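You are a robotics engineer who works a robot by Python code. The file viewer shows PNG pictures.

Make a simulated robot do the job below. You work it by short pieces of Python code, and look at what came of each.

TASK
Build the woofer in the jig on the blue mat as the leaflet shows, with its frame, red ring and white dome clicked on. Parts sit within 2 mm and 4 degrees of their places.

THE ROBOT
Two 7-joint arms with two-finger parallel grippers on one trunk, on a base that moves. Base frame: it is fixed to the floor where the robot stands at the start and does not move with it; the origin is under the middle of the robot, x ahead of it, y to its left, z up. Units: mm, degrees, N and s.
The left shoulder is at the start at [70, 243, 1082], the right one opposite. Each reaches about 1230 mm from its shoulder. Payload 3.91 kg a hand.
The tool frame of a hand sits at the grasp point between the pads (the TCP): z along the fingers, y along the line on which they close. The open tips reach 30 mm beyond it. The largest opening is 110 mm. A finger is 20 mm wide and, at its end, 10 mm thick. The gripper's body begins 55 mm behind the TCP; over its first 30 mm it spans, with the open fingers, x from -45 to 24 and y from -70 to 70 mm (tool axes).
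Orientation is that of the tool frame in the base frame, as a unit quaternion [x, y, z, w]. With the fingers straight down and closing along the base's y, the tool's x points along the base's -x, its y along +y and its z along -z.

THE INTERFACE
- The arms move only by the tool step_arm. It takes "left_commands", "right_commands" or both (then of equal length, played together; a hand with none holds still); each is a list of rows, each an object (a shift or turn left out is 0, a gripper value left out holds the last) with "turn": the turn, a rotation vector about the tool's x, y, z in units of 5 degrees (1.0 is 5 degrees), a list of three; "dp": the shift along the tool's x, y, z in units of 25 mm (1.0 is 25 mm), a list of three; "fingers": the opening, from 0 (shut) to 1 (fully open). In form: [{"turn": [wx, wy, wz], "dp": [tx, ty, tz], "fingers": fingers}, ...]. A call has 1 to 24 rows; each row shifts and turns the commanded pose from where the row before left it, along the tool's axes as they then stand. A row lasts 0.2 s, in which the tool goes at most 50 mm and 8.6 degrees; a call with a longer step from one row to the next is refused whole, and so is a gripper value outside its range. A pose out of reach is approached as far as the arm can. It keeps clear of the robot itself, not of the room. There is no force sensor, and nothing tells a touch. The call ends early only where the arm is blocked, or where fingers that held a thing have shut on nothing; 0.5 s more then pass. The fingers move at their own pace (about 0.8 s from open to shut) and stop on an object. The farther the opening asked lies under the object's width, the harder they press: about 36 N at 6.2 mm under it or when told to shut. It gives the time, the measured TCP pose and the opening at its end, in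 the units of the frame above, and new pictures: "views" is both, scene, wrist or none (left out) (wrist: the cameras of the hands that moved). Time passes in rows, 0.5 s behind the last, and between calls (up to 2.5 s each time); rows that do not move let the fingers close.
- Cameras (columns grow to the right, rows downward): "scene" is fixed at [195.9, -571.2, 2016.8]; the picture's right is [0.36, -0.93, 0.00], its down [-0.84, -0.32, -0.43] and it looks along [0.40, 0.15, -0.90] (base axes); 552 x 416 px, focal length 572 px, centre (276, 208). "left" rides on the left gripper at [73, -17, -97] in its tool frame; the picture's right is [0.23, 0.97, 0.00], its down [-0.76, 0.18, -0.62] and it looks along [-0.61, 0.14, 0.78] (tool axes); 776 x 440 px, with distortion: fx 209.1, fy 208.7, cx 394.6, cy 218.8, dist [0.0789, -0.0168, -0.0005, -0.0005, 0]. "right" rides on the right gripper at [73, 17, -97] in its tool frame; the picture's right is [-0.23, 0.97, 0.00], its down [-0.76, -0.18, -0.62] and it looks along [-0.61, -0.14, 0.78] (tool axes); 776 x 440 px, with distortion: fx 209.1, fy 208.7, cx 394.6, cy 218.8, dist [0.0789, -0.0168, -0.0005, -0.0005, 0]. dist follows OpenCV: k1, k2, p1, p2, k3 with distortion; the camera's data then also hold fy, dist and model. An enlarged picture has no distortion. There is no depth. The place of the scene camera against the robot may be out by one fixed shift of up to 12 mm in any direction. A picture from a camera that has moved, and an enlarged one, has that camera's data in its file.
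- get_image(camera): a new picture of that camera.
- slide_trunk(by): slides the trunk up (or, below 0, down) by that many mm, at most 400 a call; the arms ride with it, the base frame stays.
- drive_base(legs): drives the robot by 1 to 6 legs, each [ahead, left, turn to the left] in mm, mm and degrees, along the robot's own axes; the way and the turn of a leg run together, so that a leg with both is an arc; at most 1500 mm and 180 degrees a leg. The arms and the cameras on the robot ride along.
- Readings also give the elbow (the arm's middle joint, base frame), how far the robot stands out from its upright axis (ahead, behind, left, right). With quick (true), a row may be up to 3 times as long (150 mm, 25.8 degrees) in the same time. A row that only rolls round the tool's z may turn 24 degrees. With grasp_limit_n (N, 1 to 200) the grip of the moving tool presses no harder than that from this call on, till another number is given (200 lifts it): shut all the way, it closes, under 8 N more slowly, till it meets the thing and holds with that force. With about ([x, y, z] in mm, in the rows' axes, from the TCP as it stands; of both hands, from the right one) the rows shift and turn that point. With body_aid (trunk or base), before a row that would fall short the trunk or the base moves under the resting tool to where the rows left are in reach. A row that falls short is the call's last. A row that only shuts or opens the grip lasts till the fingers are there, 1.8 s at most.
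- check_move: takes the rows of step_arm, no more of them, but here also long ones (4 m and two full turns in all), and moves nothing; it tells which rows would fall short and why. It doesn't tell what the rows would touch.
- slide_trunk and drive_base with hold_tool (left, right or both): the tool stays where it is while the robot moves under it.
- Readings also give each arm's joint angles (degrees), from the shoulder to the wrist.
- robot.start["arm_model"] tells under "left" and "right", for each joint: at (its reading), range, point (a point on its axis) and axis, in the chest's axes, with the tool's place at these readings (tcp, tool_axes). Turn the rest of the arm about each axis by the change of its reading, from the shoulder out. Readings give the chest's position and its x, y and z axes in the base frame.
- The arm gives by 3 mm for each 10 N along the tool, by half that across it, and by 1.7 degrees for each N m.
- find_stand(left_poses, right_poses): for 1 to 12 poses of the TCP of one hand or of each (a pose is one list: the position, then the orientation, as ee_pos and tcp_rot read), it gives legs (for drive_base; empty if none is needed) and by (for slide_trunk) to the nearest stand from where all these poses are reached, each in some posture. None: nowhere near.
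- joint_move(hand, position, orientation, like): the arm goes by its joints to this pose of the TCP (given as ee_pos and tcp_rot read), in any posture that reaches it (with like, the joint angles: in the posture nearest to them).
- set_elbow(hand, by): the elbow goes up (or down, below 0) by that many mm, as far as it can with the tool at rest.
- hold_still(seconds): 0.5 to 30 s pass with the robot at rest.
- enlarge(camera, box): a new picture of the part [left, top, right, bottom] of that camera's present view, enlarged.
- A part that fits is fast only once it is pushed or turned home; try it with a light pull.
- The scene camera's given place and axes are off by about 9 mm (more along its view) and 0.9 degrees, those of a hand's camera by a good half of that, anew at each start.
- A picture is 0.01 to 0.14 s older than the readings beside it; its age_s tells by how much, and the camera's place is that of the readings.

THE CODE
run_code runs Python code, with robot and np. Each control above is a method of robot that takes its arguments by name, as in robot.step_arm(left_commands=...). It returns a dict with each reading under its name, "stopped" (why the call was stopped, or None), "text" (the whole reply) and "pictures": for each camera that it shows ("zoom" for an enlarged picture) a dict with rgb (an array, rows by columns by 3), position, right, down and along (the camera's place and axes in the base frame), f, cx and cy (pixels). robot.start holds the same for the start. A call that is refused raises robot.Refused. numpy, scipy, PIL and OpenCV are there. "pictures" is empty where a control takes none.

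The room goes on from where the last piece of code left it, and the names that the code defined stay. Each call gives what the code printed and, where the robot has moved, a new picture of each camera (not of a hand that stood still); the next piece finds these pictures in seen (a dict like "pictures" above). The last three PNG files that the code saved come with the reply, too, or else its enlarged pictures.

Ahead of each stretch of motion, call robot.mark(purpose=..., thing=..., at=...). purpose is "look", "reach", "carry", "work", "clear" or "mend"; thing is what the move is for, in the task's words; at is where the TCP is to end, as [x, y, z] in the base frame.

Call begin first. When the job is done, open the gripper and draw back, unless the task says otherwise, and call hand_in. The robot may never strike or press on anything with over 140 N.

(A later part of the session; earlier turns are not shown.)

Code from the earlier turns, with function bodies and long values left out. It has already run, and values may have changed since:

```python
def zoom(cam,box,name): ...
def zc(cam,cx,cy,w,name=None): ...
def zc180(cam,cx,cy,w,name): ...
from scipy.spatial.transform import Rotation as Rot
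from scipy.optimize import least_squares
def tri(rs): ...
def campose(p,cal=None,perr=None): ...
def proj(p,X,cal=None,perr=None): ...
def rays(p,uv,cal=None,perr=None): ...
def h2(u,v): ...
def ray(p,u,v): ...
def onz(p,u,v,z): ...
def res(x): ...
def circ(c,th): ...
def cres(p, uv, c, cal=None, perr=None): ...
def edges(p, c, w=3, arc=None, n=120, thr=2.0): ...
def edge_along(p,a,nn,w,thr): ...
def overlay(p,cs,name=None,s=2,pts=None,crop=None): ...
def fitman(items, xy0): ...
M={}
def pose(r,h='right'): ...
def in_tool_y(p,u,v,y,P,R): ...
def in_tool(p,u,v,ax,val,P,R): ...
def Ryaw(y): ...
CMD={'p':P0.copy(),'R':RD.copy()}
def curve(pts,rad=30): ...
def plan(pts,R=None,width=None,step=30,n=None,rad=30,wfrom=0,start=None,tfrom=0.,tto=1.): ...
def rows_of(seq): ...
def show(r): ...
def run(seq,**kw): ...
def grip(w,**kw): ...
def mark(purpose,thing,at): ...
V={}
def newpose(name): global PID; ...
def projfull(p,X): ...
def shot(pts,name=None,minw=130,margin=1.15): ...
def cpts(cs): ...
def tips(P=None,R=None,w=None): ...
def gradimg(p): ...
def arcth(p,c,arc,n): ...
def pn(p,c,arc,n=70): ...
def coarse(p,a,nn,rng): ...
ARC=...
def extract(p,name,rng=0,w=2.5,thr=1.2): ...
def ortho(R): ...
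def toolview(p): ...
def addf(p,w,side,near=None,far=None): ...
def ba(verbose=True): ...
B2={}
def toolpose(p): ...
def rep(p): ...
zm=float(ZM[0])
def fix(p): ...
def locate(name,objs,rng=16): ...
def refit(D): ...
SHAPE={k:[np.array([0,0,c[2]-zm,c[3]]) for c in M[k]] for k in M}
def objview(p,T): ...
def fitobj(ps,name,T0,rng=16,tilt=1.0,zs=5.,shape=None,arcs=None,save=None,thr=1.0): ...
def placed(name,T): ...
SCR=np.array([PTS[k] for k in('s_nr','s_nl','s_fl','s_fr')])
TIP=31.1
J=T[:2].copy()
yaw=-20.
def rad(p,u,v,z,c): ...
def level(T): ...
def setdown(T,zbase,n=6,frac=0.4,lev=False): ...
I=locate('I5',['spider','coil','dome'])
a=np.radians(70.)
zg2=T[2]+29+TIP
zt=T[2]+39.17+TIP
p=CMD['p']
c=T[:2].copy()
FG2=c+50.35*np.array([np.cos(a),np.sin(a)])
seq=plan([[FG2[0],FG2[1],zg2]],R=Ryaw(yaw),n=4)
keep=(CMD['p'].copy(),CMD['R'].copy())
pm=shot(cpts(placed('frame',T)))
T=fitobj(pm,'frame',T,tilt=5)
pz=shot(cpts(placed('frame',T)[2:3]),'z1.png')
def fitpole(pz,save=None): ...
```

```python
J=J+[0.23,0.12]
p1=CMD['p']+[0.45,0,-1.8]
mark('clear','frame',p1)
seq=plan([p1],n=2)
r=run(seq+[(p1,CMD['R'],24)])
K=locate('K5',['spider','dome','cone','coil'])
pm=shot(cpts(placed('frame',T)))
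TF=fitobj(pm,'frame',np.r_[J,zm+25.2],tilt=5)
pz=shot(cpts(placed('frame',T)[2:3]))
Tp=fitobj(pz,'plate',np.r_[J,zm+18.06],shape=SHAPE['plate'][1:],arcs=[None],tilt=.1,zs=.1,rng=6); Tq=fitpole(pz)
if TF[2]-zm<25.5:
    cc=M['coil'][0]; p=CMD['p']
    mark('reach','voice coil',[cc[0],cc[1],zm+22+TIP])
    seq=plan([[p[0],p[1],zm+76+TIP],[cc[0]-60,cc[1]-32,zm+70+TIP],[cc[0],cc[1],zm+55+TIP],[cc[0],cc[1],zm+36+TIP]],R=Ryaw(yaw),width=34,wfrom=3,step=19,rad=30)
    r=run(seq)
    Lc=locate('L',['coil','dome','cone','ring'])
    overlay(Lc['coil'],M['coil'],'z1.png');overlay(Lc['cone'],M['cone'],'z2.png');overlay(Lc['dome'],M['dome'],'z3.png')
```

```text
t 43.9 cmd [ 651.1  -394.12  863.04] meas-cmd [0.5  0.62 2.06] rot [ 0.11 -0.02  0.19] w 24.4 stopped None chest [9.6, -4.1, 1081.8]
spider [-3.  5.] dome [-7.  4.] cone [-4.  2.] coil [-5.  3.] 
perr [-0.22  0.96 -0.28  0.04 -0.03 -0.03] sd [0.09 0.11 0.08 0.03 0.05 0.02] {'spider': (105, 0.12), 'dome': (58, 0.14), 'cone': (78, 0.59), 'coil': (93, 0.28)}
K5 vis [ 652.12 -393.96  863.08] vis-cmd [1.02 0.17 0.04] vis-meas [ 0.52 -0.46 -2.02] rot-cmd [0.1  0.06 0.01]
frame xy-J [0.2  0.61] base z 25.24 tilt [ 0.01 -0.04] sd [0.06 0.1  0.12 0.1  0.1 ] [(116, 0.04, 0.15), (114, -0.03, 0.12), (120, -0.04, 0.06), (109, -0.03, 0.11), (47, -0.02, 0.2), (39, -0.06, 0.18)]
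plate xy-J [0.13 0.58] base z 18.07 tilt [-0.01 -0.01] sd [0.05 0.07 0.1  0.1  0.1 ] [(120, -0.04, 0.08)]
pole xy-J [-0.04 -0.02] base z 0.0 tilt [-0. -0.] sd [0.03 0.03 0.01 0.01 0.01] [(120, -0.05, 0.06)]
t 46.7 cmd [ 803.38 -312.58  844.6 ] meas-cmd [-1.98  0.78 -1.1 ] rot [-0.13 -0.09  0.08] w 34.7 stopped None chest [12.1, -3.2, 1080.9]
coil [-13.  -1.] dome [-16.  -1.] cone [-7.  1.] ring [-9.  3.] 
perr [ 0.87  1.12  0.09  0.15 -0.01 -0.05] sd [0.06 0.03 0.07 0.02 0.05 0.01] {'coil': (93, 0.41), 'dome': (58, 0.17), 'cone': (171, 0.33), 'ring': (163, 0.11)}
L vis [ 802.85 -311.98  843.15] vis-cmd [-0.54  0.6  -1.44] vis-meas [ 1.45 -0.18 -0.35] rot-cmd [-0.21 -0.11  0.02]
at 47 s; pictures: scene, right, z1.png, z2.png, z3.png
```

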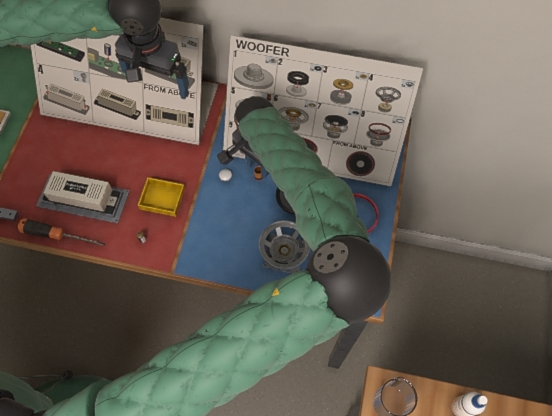

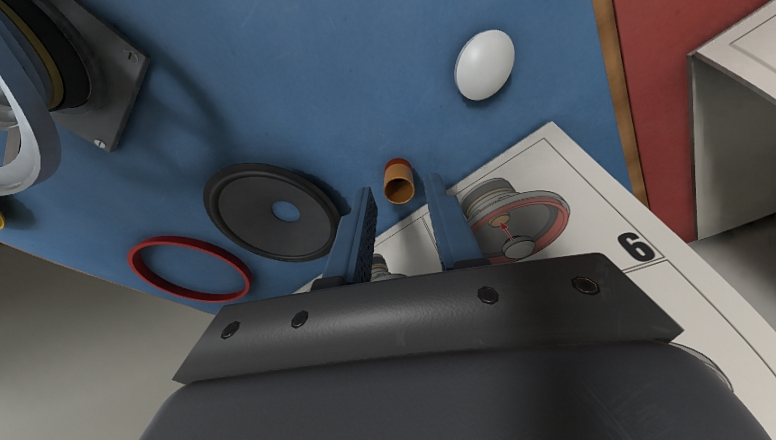

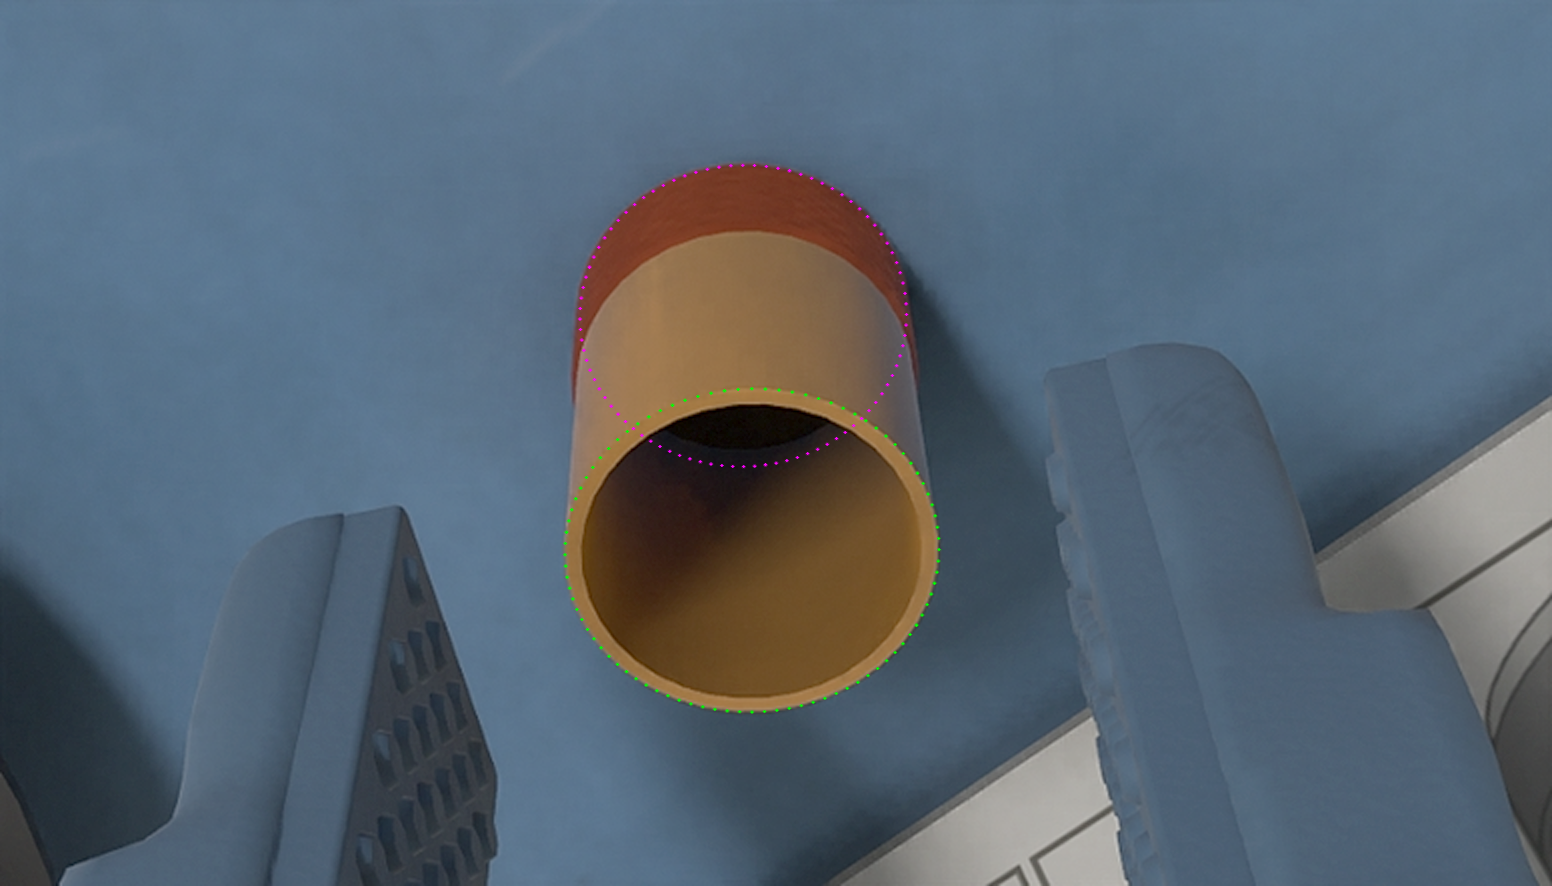

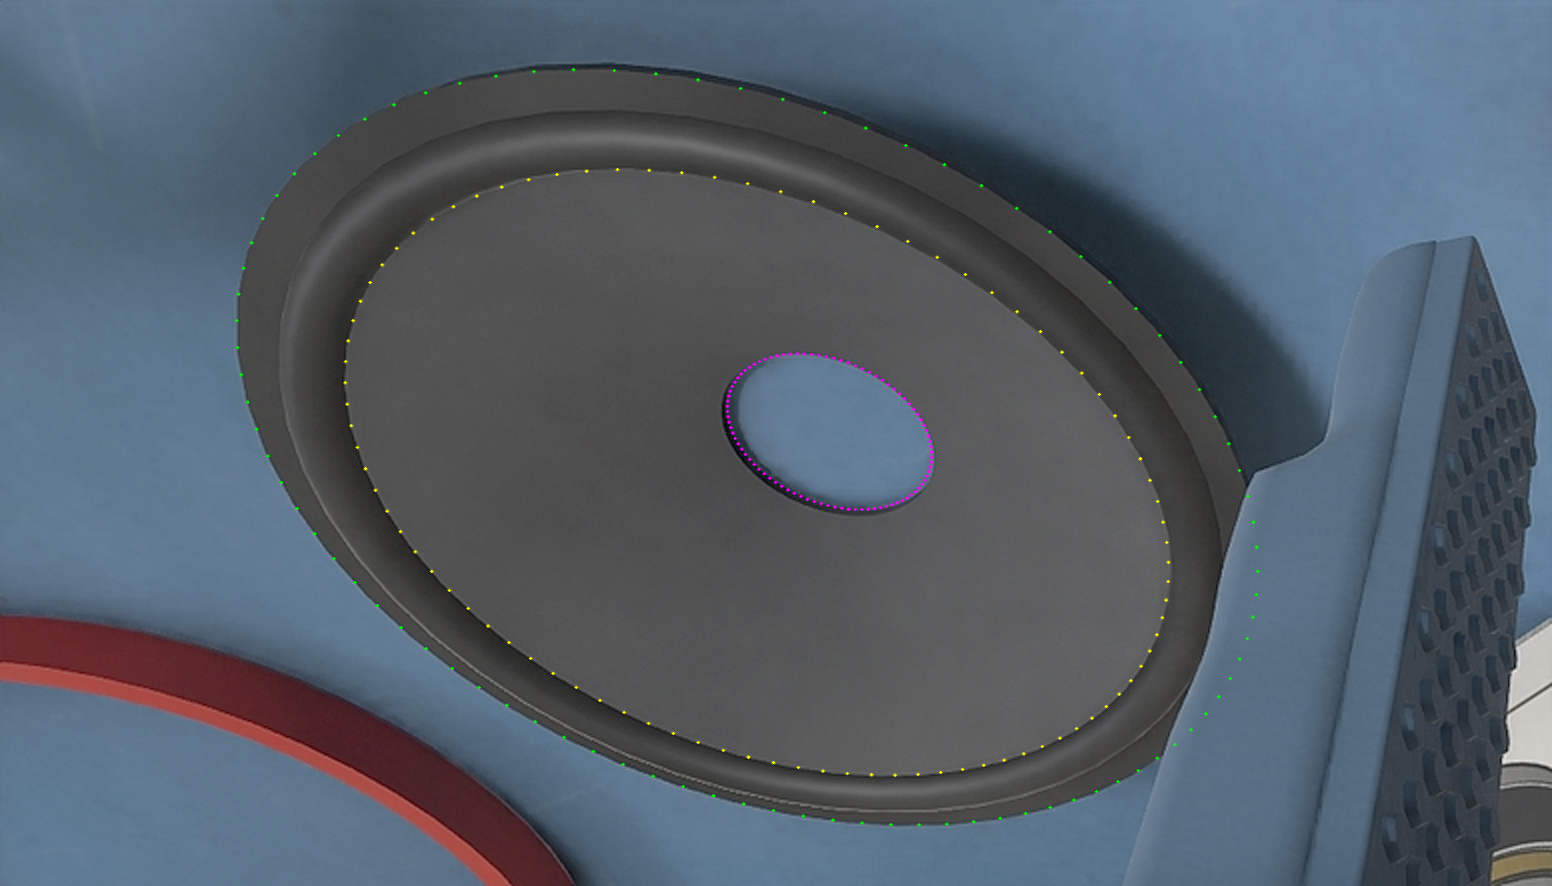

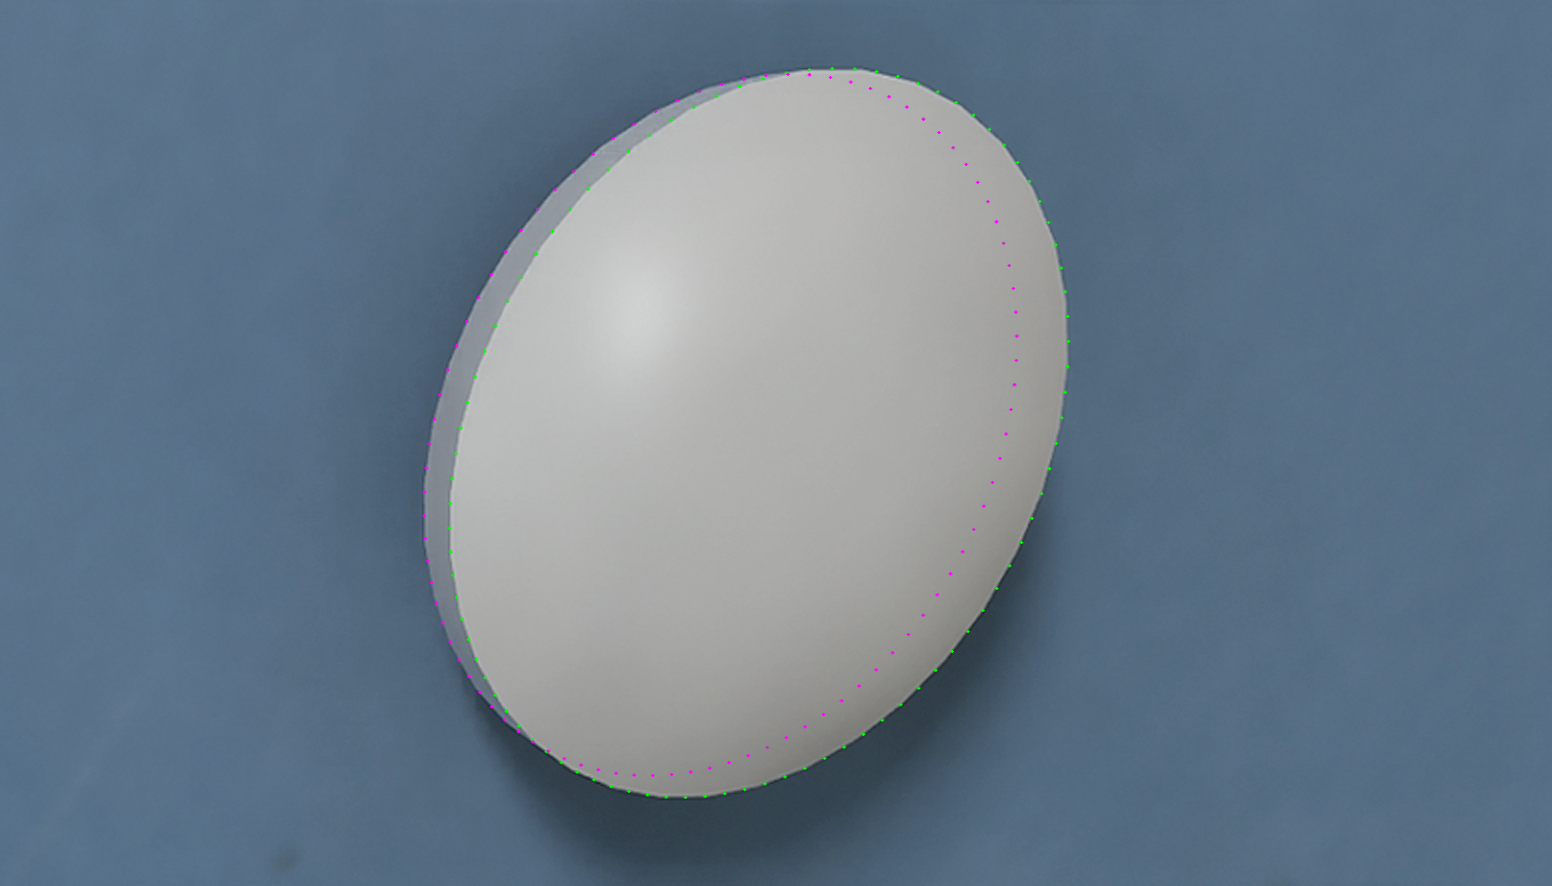

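```python
def fitcirc(views,c,arc,free=(2,3),w=3):
    c=np.array(c,float)
    for it in range(3):
        E=[edge_along(p,*pn(p,c,arc,120),w if it==0 else 2.25,1.0) for p in views]
        def f(x):
            d=c.copy(); d[list(free)]=x; return np.concatenate([cres(p,e,d) for p,e in zip(views,E) if len(e)])
        s=least_squares(f,c[list(free)],loss='cauchy',f_scale=.4); c[list(free)]=s.x
    print('z',round(c[2]-zm,2),'r',round(c[3],2),c[:2],len(s.fun),np.median(abs(s.fun)).round(2)); return c
cv_=[Lc['coil'],B2['coil'],I['coil'],K['coil']]
c1=fitcirc(cv_,[cc[0],cc[1],zm+31.06,9.97],None,free=(0,1,2,3))
c0=fitcirc(cv_,[c1[0],c1[1],zm+31.06,10.97],None)
c2=fitcirc(cv_,[c1[0],c1[1],zm+10,10.97],'near')
c3=fitcirc(cv_,[c1[0],c1[1],zm+.15,11.15],'near')
SHAPE['coil']=[np.r_[0,0,c[2]-zm,c[3]] for c in(c0,c3,c1,c2)]; ARC['coil']=[None,'near',None,'near']
zc('right',100,100,200,'z3.png')
mark('reach','voice coil',[cc[0],cc[1],zm+21.8+TIP])
seq=plan([[c1[0],c1[1],zm+21.8+TIP]],R=Ryaw(yaw),n=4)
r=run(seq+[(seq[-1][0],seq[-1][1],0)])
del M['coil']; M['frameP']=placed('frame',TF); ARC['frameP']=ARC['frame']
JP=Tp[:2].copy(); JQ=J.copy(); J=JQ+0.7*(JP-JQ)
h=21.8+TIP; p=CMD['p']
mark('carry','voice coil',[J[0],J[1],zm+17+h])
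seq=plan([[p[0],p[1],zm+h+45],[p[0]-70,p[1]-53,zm+h+80],[J[0],J[1],zm+h+80],[J[0],J[1],zm+h+36]],step=19,rad=25)
r=run(seq+seq[-1:])
def coilcheck(name,zb,save=None):
    global T,pz
    D=locate(name,['frameP','spider','dome'])
    T0=CMD['p']-[0,0,h] if zb is None else CMD['p']+zb
    pz=shot(cpts(placed('coil',T0)+M['frameP'][2:3]),save)
    T=fitobj(pz,'coil',T0,tilt=3); print('in hand',T[:3]-CMD['p'],'vs plate',T[:2]-JP,'vs pole',T[:2]-JQ)
    return T[:3]-CMD['p']
ih=coilcheck('N',None); overlay(objview(pz,T),SHAPE['coil'],'z1.png');
```

```text
z 31.07 r 9.97 [ 803.34 -312.58] 480 0.1
z 31.07 r 10.95 [ 803.34 -312.58] 480 0.12
z 10.16 r 10.97 [ 803.34 -312.58] 160 0.14
z 0.19 r 11.22 [ 803.34 -312.58] 160 0.27
t 48.8 cmd [ 803.34 -312.58  830.4 ] meas-cmd [-1.04 -0.12  2.3 ] rot [0.02 0.11 0.19] w 21.9 stopped None chest [12.1, -3.4, 1080.9]
t 52.4 cmd [ 634.1  -441.03  866.4 ] meas-cmd [-0.9  -1.57  2.5 ] rot [0.02 0.11 0.19] w 21.9 stopped None chest [10.3, -4.4, 1082.4]
frameP [3. 2.] spider [6. 4.] dome [13.  2.] 
perr [-0.7  -0.66 -0.58 -0.    0.09 -0.1 ] sd [0.05 0.05 0.06 0.02 0.05 0.01] {'frameP': (295, 0.17), 'spider': (105, 0.13), 'dome': (58, 0.1)}
N vis [ 634.33 -442.43  867.81] vis-cmd [ 0.23 -1.4   1.42] vis-meas [ 1.13  0.17 -1.09] rot-cmd [0.02 0.17 0.05]
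coil xy-J [ 0.17 -2.4 ] base z 37.45 tilt [-1.64  0.81] sd [0.07 0.07 0.13 0.13 0.1 ] [(120, 0.08, 0.15), (40, -0.07, 0.13), (120, -0.08, 0.12), (40, 0.04, 0.07)]
in hand [ -0.06  -1.   -52.87] vs plate [ 0.13 -2.57] vs pole [ 0.26 -1.99]
at 52 s; pictures: scene, right, z3.png, z1.png
```

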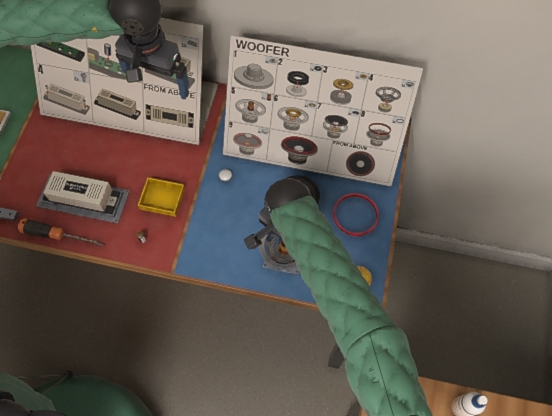

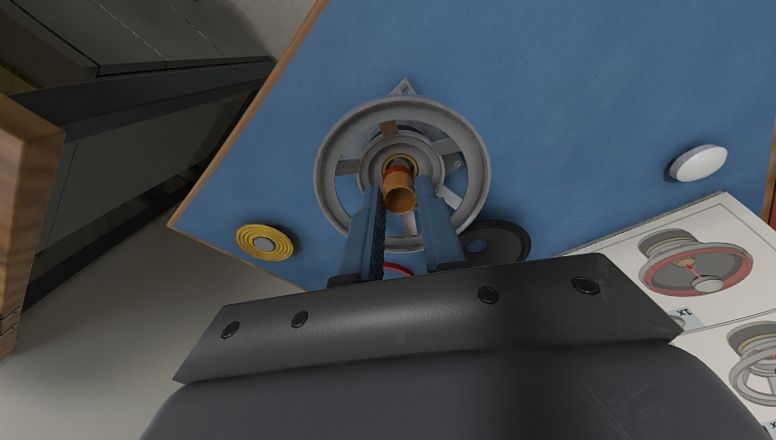

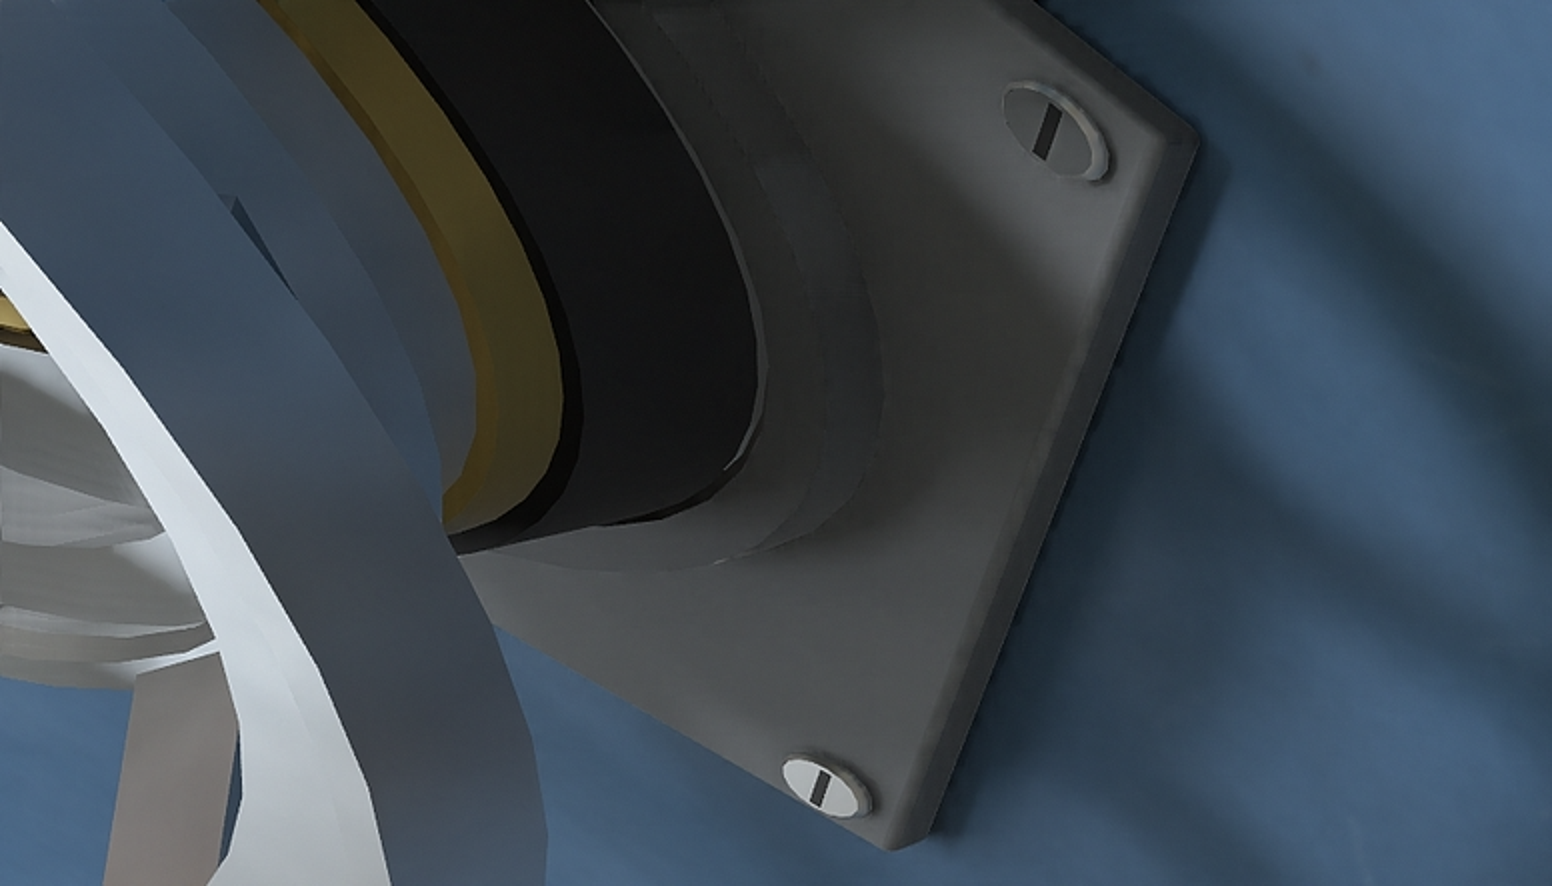

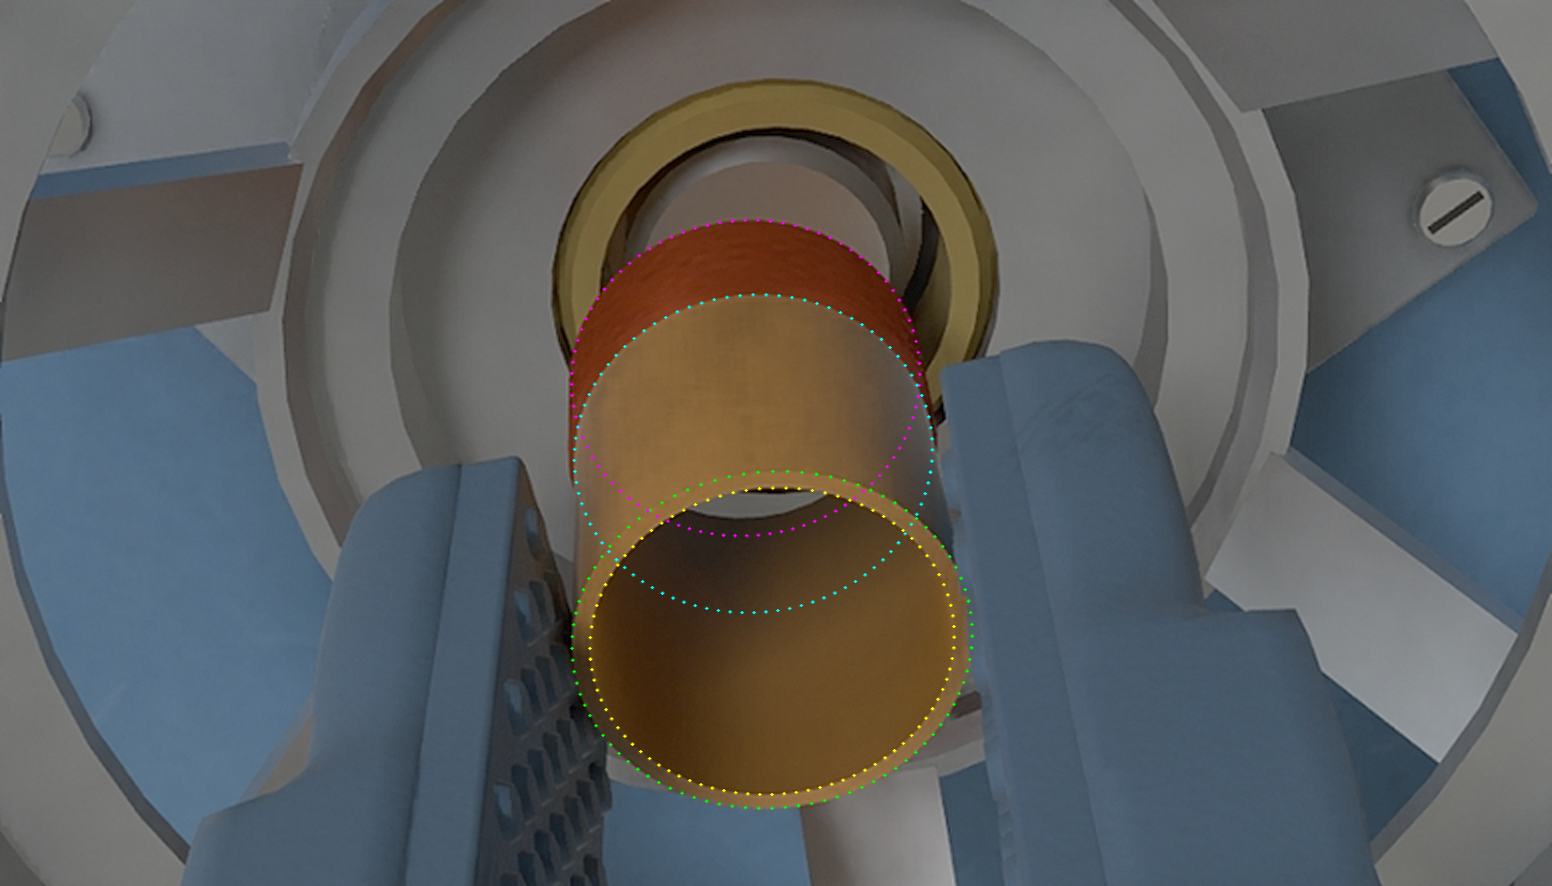

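```python
seq=setdown(T,29.6,n=5,lev=True)
r=run(seq+seq[-1:])
ih=coilcheck('N2',level(T)@ih,'z1.png')
Tp=fitobj(pz,'plate',np.r_[JP,zm+18.06],shape=SHAPE['plate'][1:],arcs=['near2'],tilt=.01,zs=.01,rng=0)
```

```text
t 53.7 cmd [ 633.41 -441.55  859.97] meas-cmd [-1.81  0.95  1.33] rot [ 0.05 -0.24  0.14] w 21.9 stopped None chest [10.4, -4.3, 1082.4]
frameP [-3.  4.] spider [-1.  7.] dome [-12.   5.] 
perr [-0.6   1.35  0.02  0.07  0.01 -0.09] sd [0.05 0.05 0.06 0.02 0.04 0.01] {'frameP': (295, 0.16), 'spider': (105, 0.12), 'dome': (58, 0.12)}
N2 vis [ 632.74 -440.74  860.55] vis-cmd [-0.67  0.8   0.58] vis-meas [ 1.14 -0.14 -0.75] rot-cmd [-0.   -0.27  0.03]
coil xy-J [-0.4   0.81] base z 30.13 tilt [ 0.01 -0.25] sd [0.07 0.07 0.13 0.12 0.1 ] [(120, 0.05, 0.11), (40, -0.12, 0.14), (120, -0.06, 0.1), (40, 0.1, 0.11)]
in hand [  0.96   0.53 -52.92] vs plate [-0.44  0.64] vs pole [-0.31  1.22]
plate xy-J [0.07 0.21] base z 18.06 tilt [-0.  0.] sd [0.04 0.04 0.01 0.01 0.01] [(60, -0.04, 0.11)]
at 54 s; pictures: scene, right, z1.png
```

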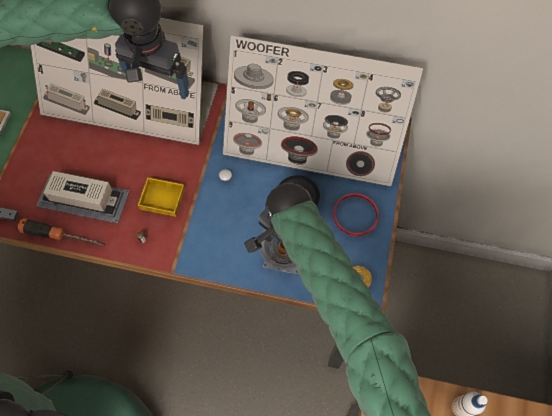

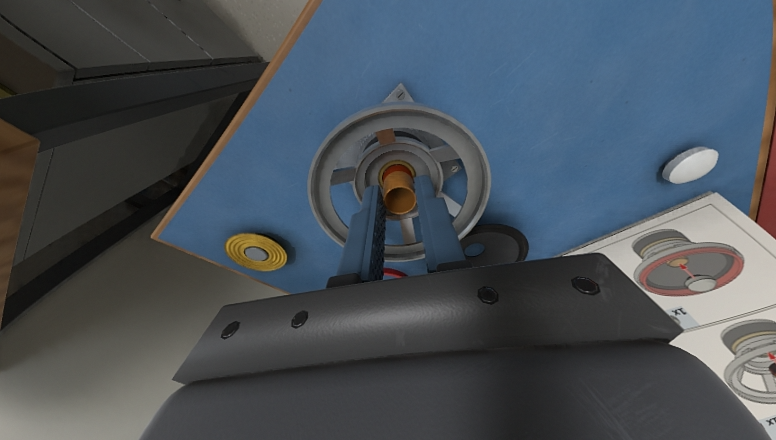

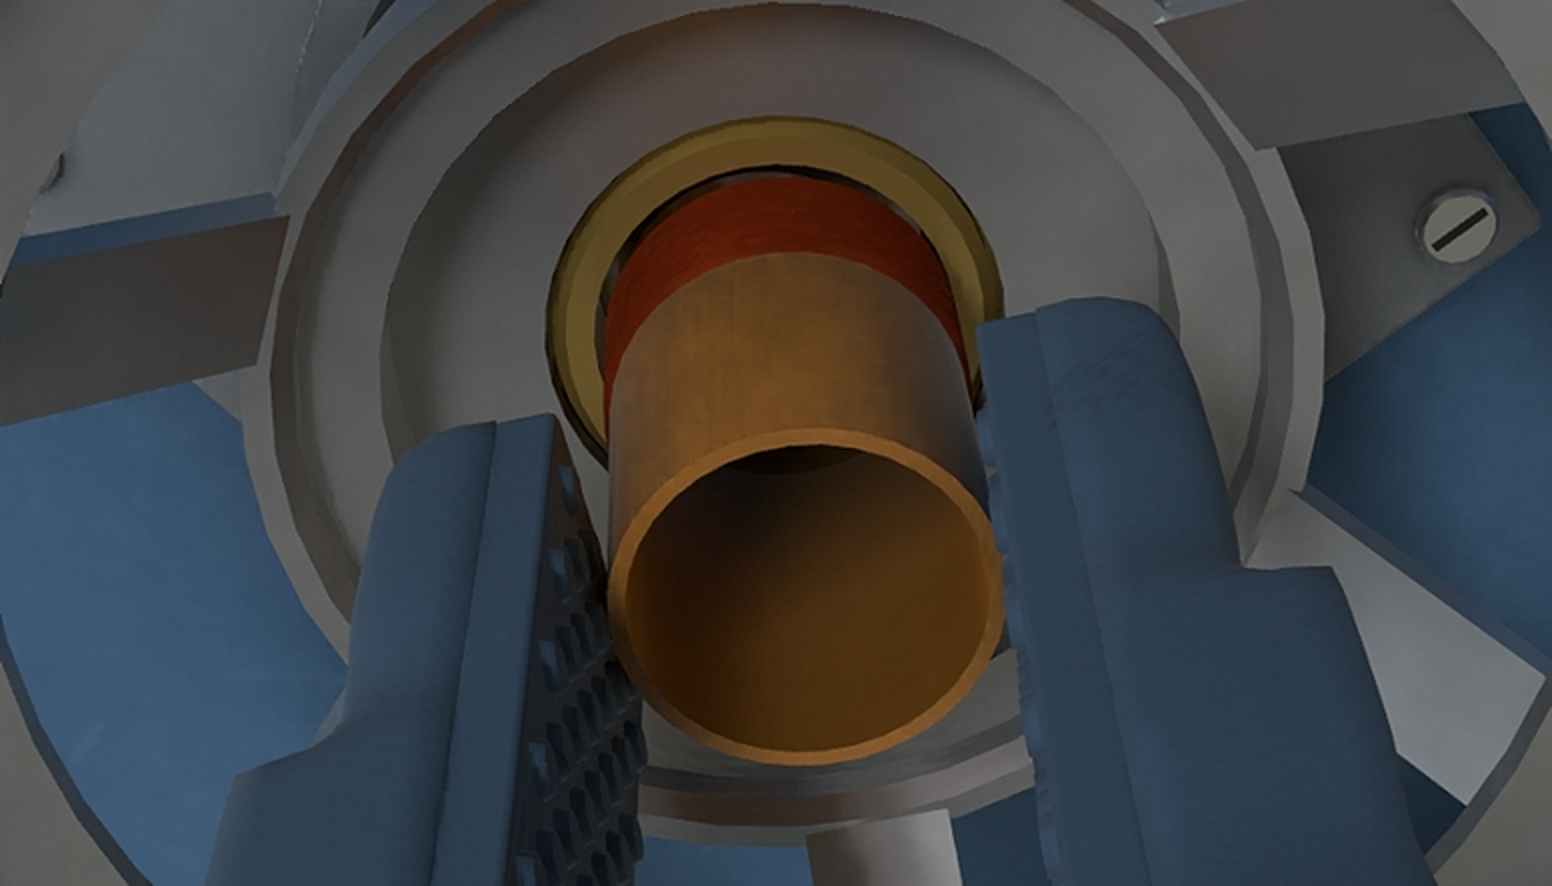

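```python
p=CMD['p']; Rc=CMD['R']; d=np.array([0.3,-0.55,0])
seq=[(p+d*.7+[0,0,-.3],Rc,None),(p+d+[0,0,-.8],Rc,None),(p+d+[0,0,-1.6],Rc,None),(p+d+[0,0,-2.8],Rc,None),(p+d+[0,0,-3.8],Rc,None)]
r=run(seq); keep=(CMD['p'].copy(),CMD['R'].copy())
ih=coilcheck('N3',ih,'z1.png')
```

```text
t 55.1 cmd [ 633.04 -441.29  856.75] meas-cmd [ 0.66 -0.41 -0.25] rot [ 0.03 -0.08  0.22] w 21.9 stopped None chest [10.3, -4.5, 1082.4]
frameP [3. 1.] spider [9. 0.] dome [5. 0.] 
perr [-0.96 -0.57  0.27 -0.07 -0.06 -0.07] sd [0.05 0.05 0.06 0.02 0.04 0.01] {'frameP': (299, 0.2), 'spider': (105, 0.15), 'dome': (58, 0.16)}
N3 vis [ 633.74 -441.67  855.35] vis-cmd [ 0.69 -0.38 -1.39] vis-meas [ 0.04  0.03 -1.15] rot-cmd [-0.01 -0.11 -0.  ]
coil xy-J [0.48 0.01] base z 24.85 tilt [0.36 0.21] sd [0.1  0.08 0.13 0.15 0.13] [(120, 0.07, 0.12), (39, 1.51, 1.51), (120, -0.05, 0.1), (40, -0.28, 0.28)]
in hand [  0.85   0.65 -53.01] vs plate [ 0.44 -0.16] vs pole [0.58 0.42]
at 55 s; pictures: scene, right, z1.png
```

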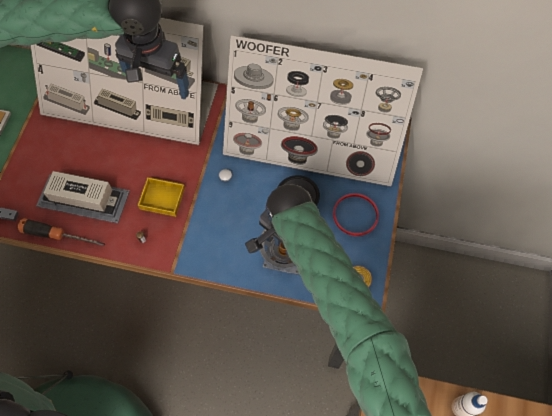

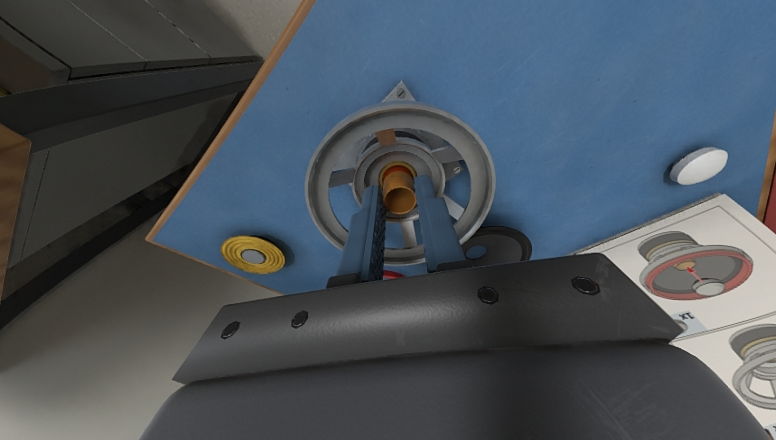

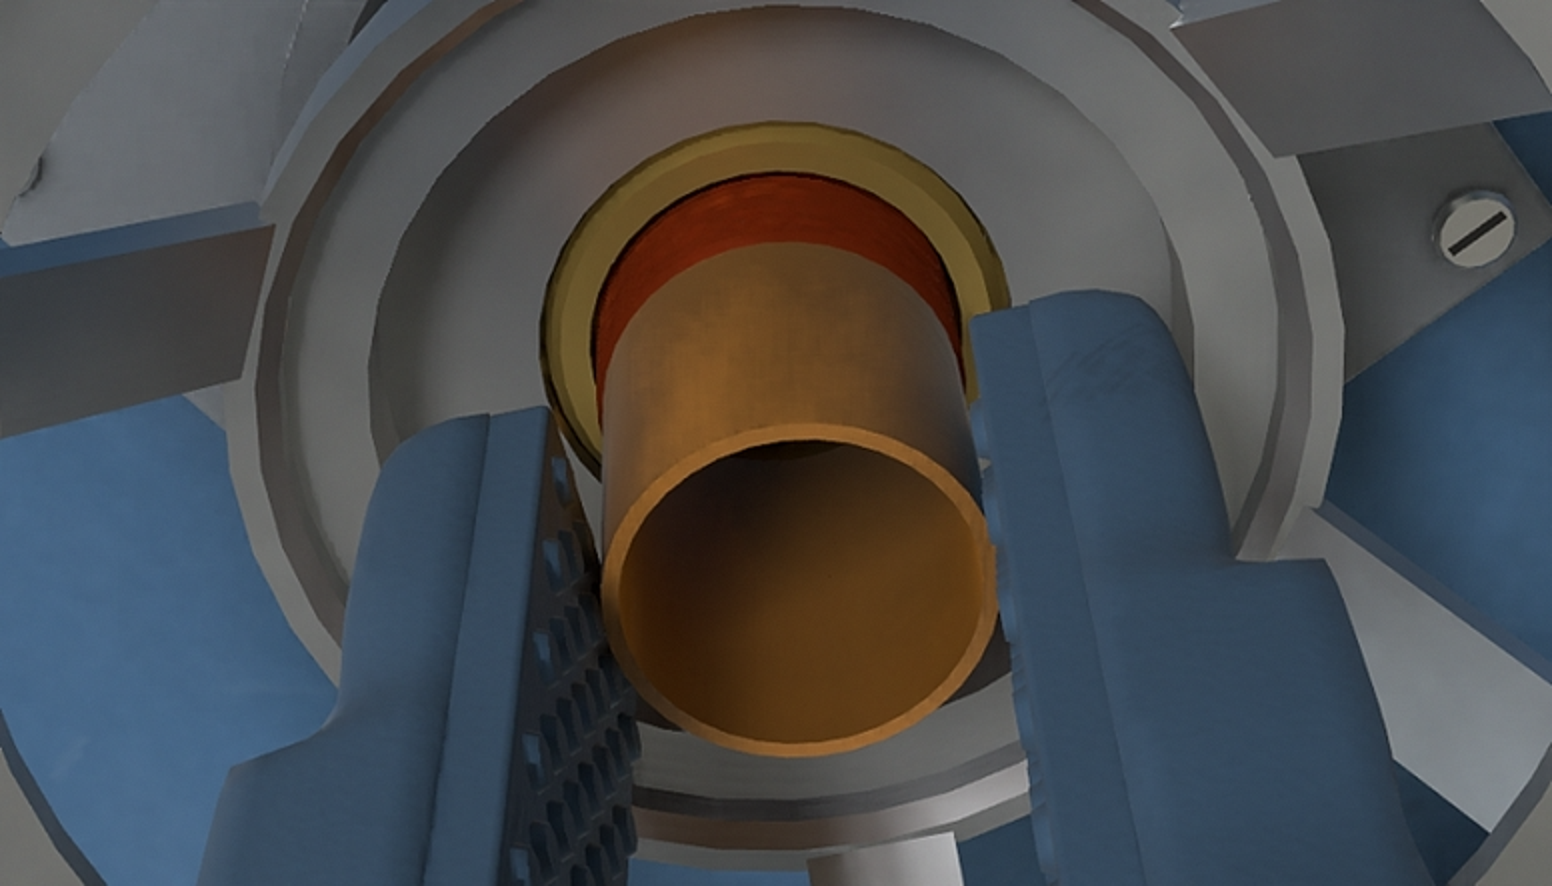

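```python
EOFF=np.array([-1.27,1.99,-0.07]); EMEAN=np.array([-1.4,1.9,0.45]); EH=[]
VIS={'p':CMD['p'].copy(),'R':CMD['R'].copy()}
def fix(p,contact=False):
    # CMD holds where the arm is expected to come to rest for its present command
    global EOFF
    P,R=rep(p); VIS['p'],VIS['R']=P,R
    e=EOFF+P-CMD['p']; print('e',e)
    if not CONTACT[0]:
        EH.append(e); new=EMEAN+0.4*(e-EMEAN); CMD['p']=CMD['p']+new-EOFF; EOFF=new
        CMD['R']=Rot.from_rotvec(0.4*Rot.from_matrix(R@CMD['R'].T).as_rotvec()).as_matrix()@CMD['R']
CONTACT=[False]
p=CMD['p']; Rc=CMD['R']; d=np.array([-0.35,-0.1,0])
seq=plan([p+d+[0,0,-1.5],p+d+[0,0,-7.6]],n=5,rad=1); mark('carry','voice coil',seq[-1][0])
r=run(seq)
mark('clear','voice coil',CMD['p']); r=grip(28)
D=locate('N4',['frameP','spider','dome'])
T0=np.r_[J,zm+17]
pz=shot(cpts(placed('coil',T0)+M['frameP'][2:3]),'z1.png')
CS=[SHAPE['coil'][0],SHAPE['coil'][2]]
TC=fitobj(pz,'coil',T0,tilt=.5,shape=CS,arcs=[None,None])
TF=fitobj(D['frameP'],'frame',TF,tilt=5)
```

```text
t 56.4 cmd [ 633.39 -441.77  847.75] meas-cmd [-0.19 -0.13  1.95] rot [0.04 0.03 0.22] w 21.9 stopped None chest [10.4, -4.4, 1082.4]
t 57.4 cmd [ 633.39 -441.77  847.75] meas-cmd [-1.29 -0.03  1.65] rot [ 0.19  0.24 -0.  ] w 27.9 stopped None chest [10.3, -4.4, 1082.4]
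frameP [1. 1.] spider [5. 1.] dome [1. 1.] 
perr [-0.59 -0.1   0.11 -0.02 -0.03 -0.05] sd [0.04 0.05 0.06 0.02 0.04 0.01] {'frameP': (289, 0.18), 'spider': (105, 0.15), 'dome': (58, 0.14)}
N4 vis [ 633.02 -442.31  847.41] vis-cmd [-0.37 -0.54 -0.35] vis-meas [ 0.92 -0.51 -1.99] rot-cmd [0.16 0.14 0.02]
e [-1.64  1.45 -0.42]
coil xy-J [-0.3   0.03] base z 17.06 tilt [-0.02 -0.05] sd [0.25 0.18 0.23 0.27 0.27] [(120, 0.04, 0.09), (120, -0.06, 0.08)]
frame xy-J [0.16 0.2 ] base z 25.17 tilt [ 0.01 -0.05] sd [0.08 0.06 0.1  0.13 0.12] [(112, 0.04, 0.19), (102, -0.02, 0.12), (103, -0.09, 0.2), (109, -0.06, 0.15), (43, 0.1, 0.23), (40, -0.1, 0.29)]
at 57 s; pictures: scene, right, z1.png
```

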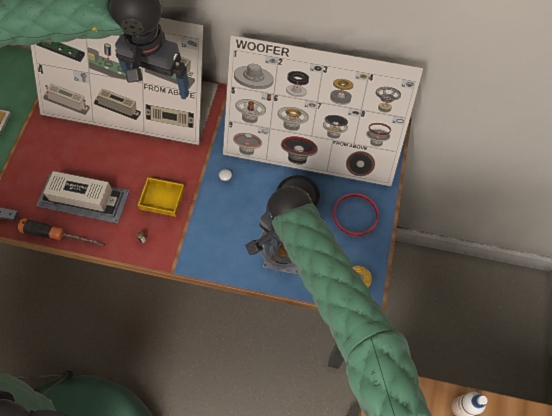

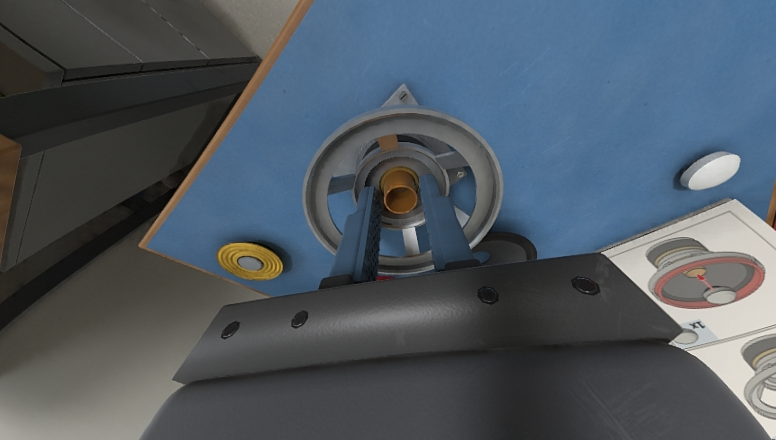

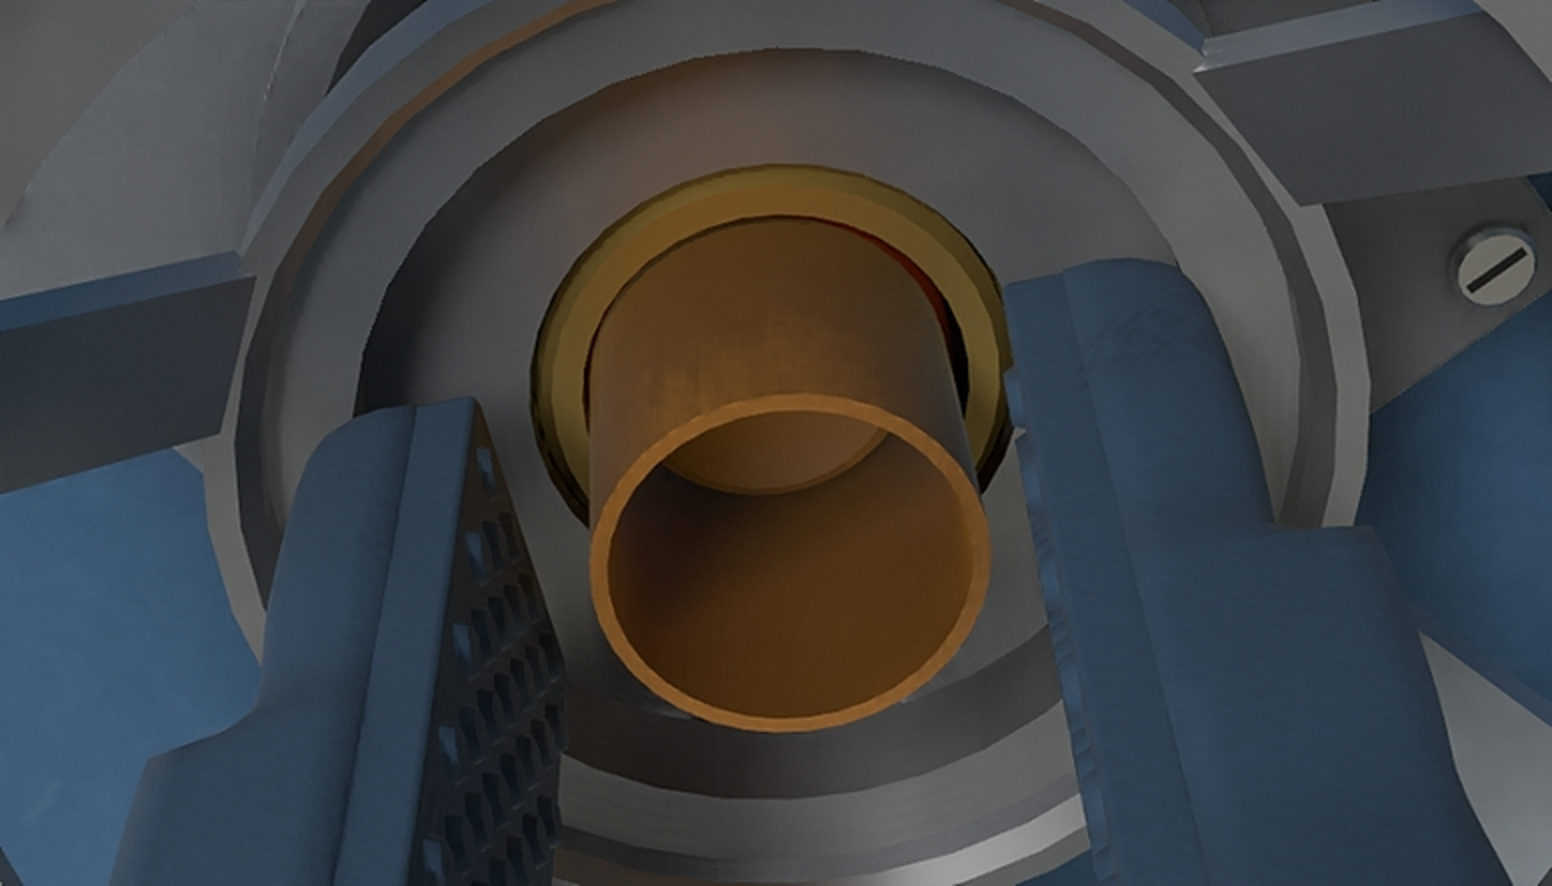

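```python
tv=toolview(pz)
for u,v in[(1004,283),(1065,267),(1130,259),(1180,268),(1205,305),(1245,420),(1278,523),(1372,527),(1440,680),(1520,870),(474,398),(415,405),(330,428),(295,490),(255,705),(148,760),(110,885)]:
    o,d=ray(tv,u,v); print((u,v),o+d*(9.83-o[0])/d[0])
sc=M['spider'][0]
ps=V['E2'][1]; pg=V['D'][1]
overlay(pg,M['spider']+[np.r_[sc[:2],zm+10.5,29.16]],'z1.png',s=3,crop=(300,200,2100,1200));overlay(ps,M['spider']+[np.r_[sc[:2],zm+10.5,29.16]],'z2.png');
fc=placed('frame',TF)[4]
for u,v in[(246,265),(228,433),(1198,68),(1277,205)]:
    P=onz(pz,u,v,fc[2]+1); print(np.degrees(np.arctan2(P[1]-fc[1],P[0]-fc[0])).round(1),np.linalg.norm(P[:2]-fc[:2]).round(1))
```

```text
(1004, 283) [ 9.83 14.88 30.39]
(1065, 267) [ 9.83 18.25 30.78]
(1130, 259) [ 9.83 21.69 30.18]
(1180, 268) [ 9.83 24.06 28.07]
(1205, 305) [ 9.83 24.68 23.63]
(1245, 420) [ 9.83 24.75 11.9 ]
(1278, 523) [ 9.83 24.69  2.76]
(1372, 527) [ 9.83 28.52  1.07]
(1440, 680) [  9.83  28.84 -10.57]
(1520, 870) [  9.83  29.03 -22.57]
(474, 398) [  9.83 -14.86  29.72]
(415, 405) [  9.83 -18.33  30.31]
(330, 428) [  9.83 -23.23  29.67]
(295, 490) [  9.83 -24.47  23.55]
(255, 705) [  9.83 -23.87   3.81]
(148, 760) [  9.83 -28.77   0.93]
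(110, 885) [  9.83 -28.92  -8.11]
-151.2 32.9
-133.0 31.6
108.9 32.7
92.7 31.2
at 57 s; pictures: z1.png, z2.png
```

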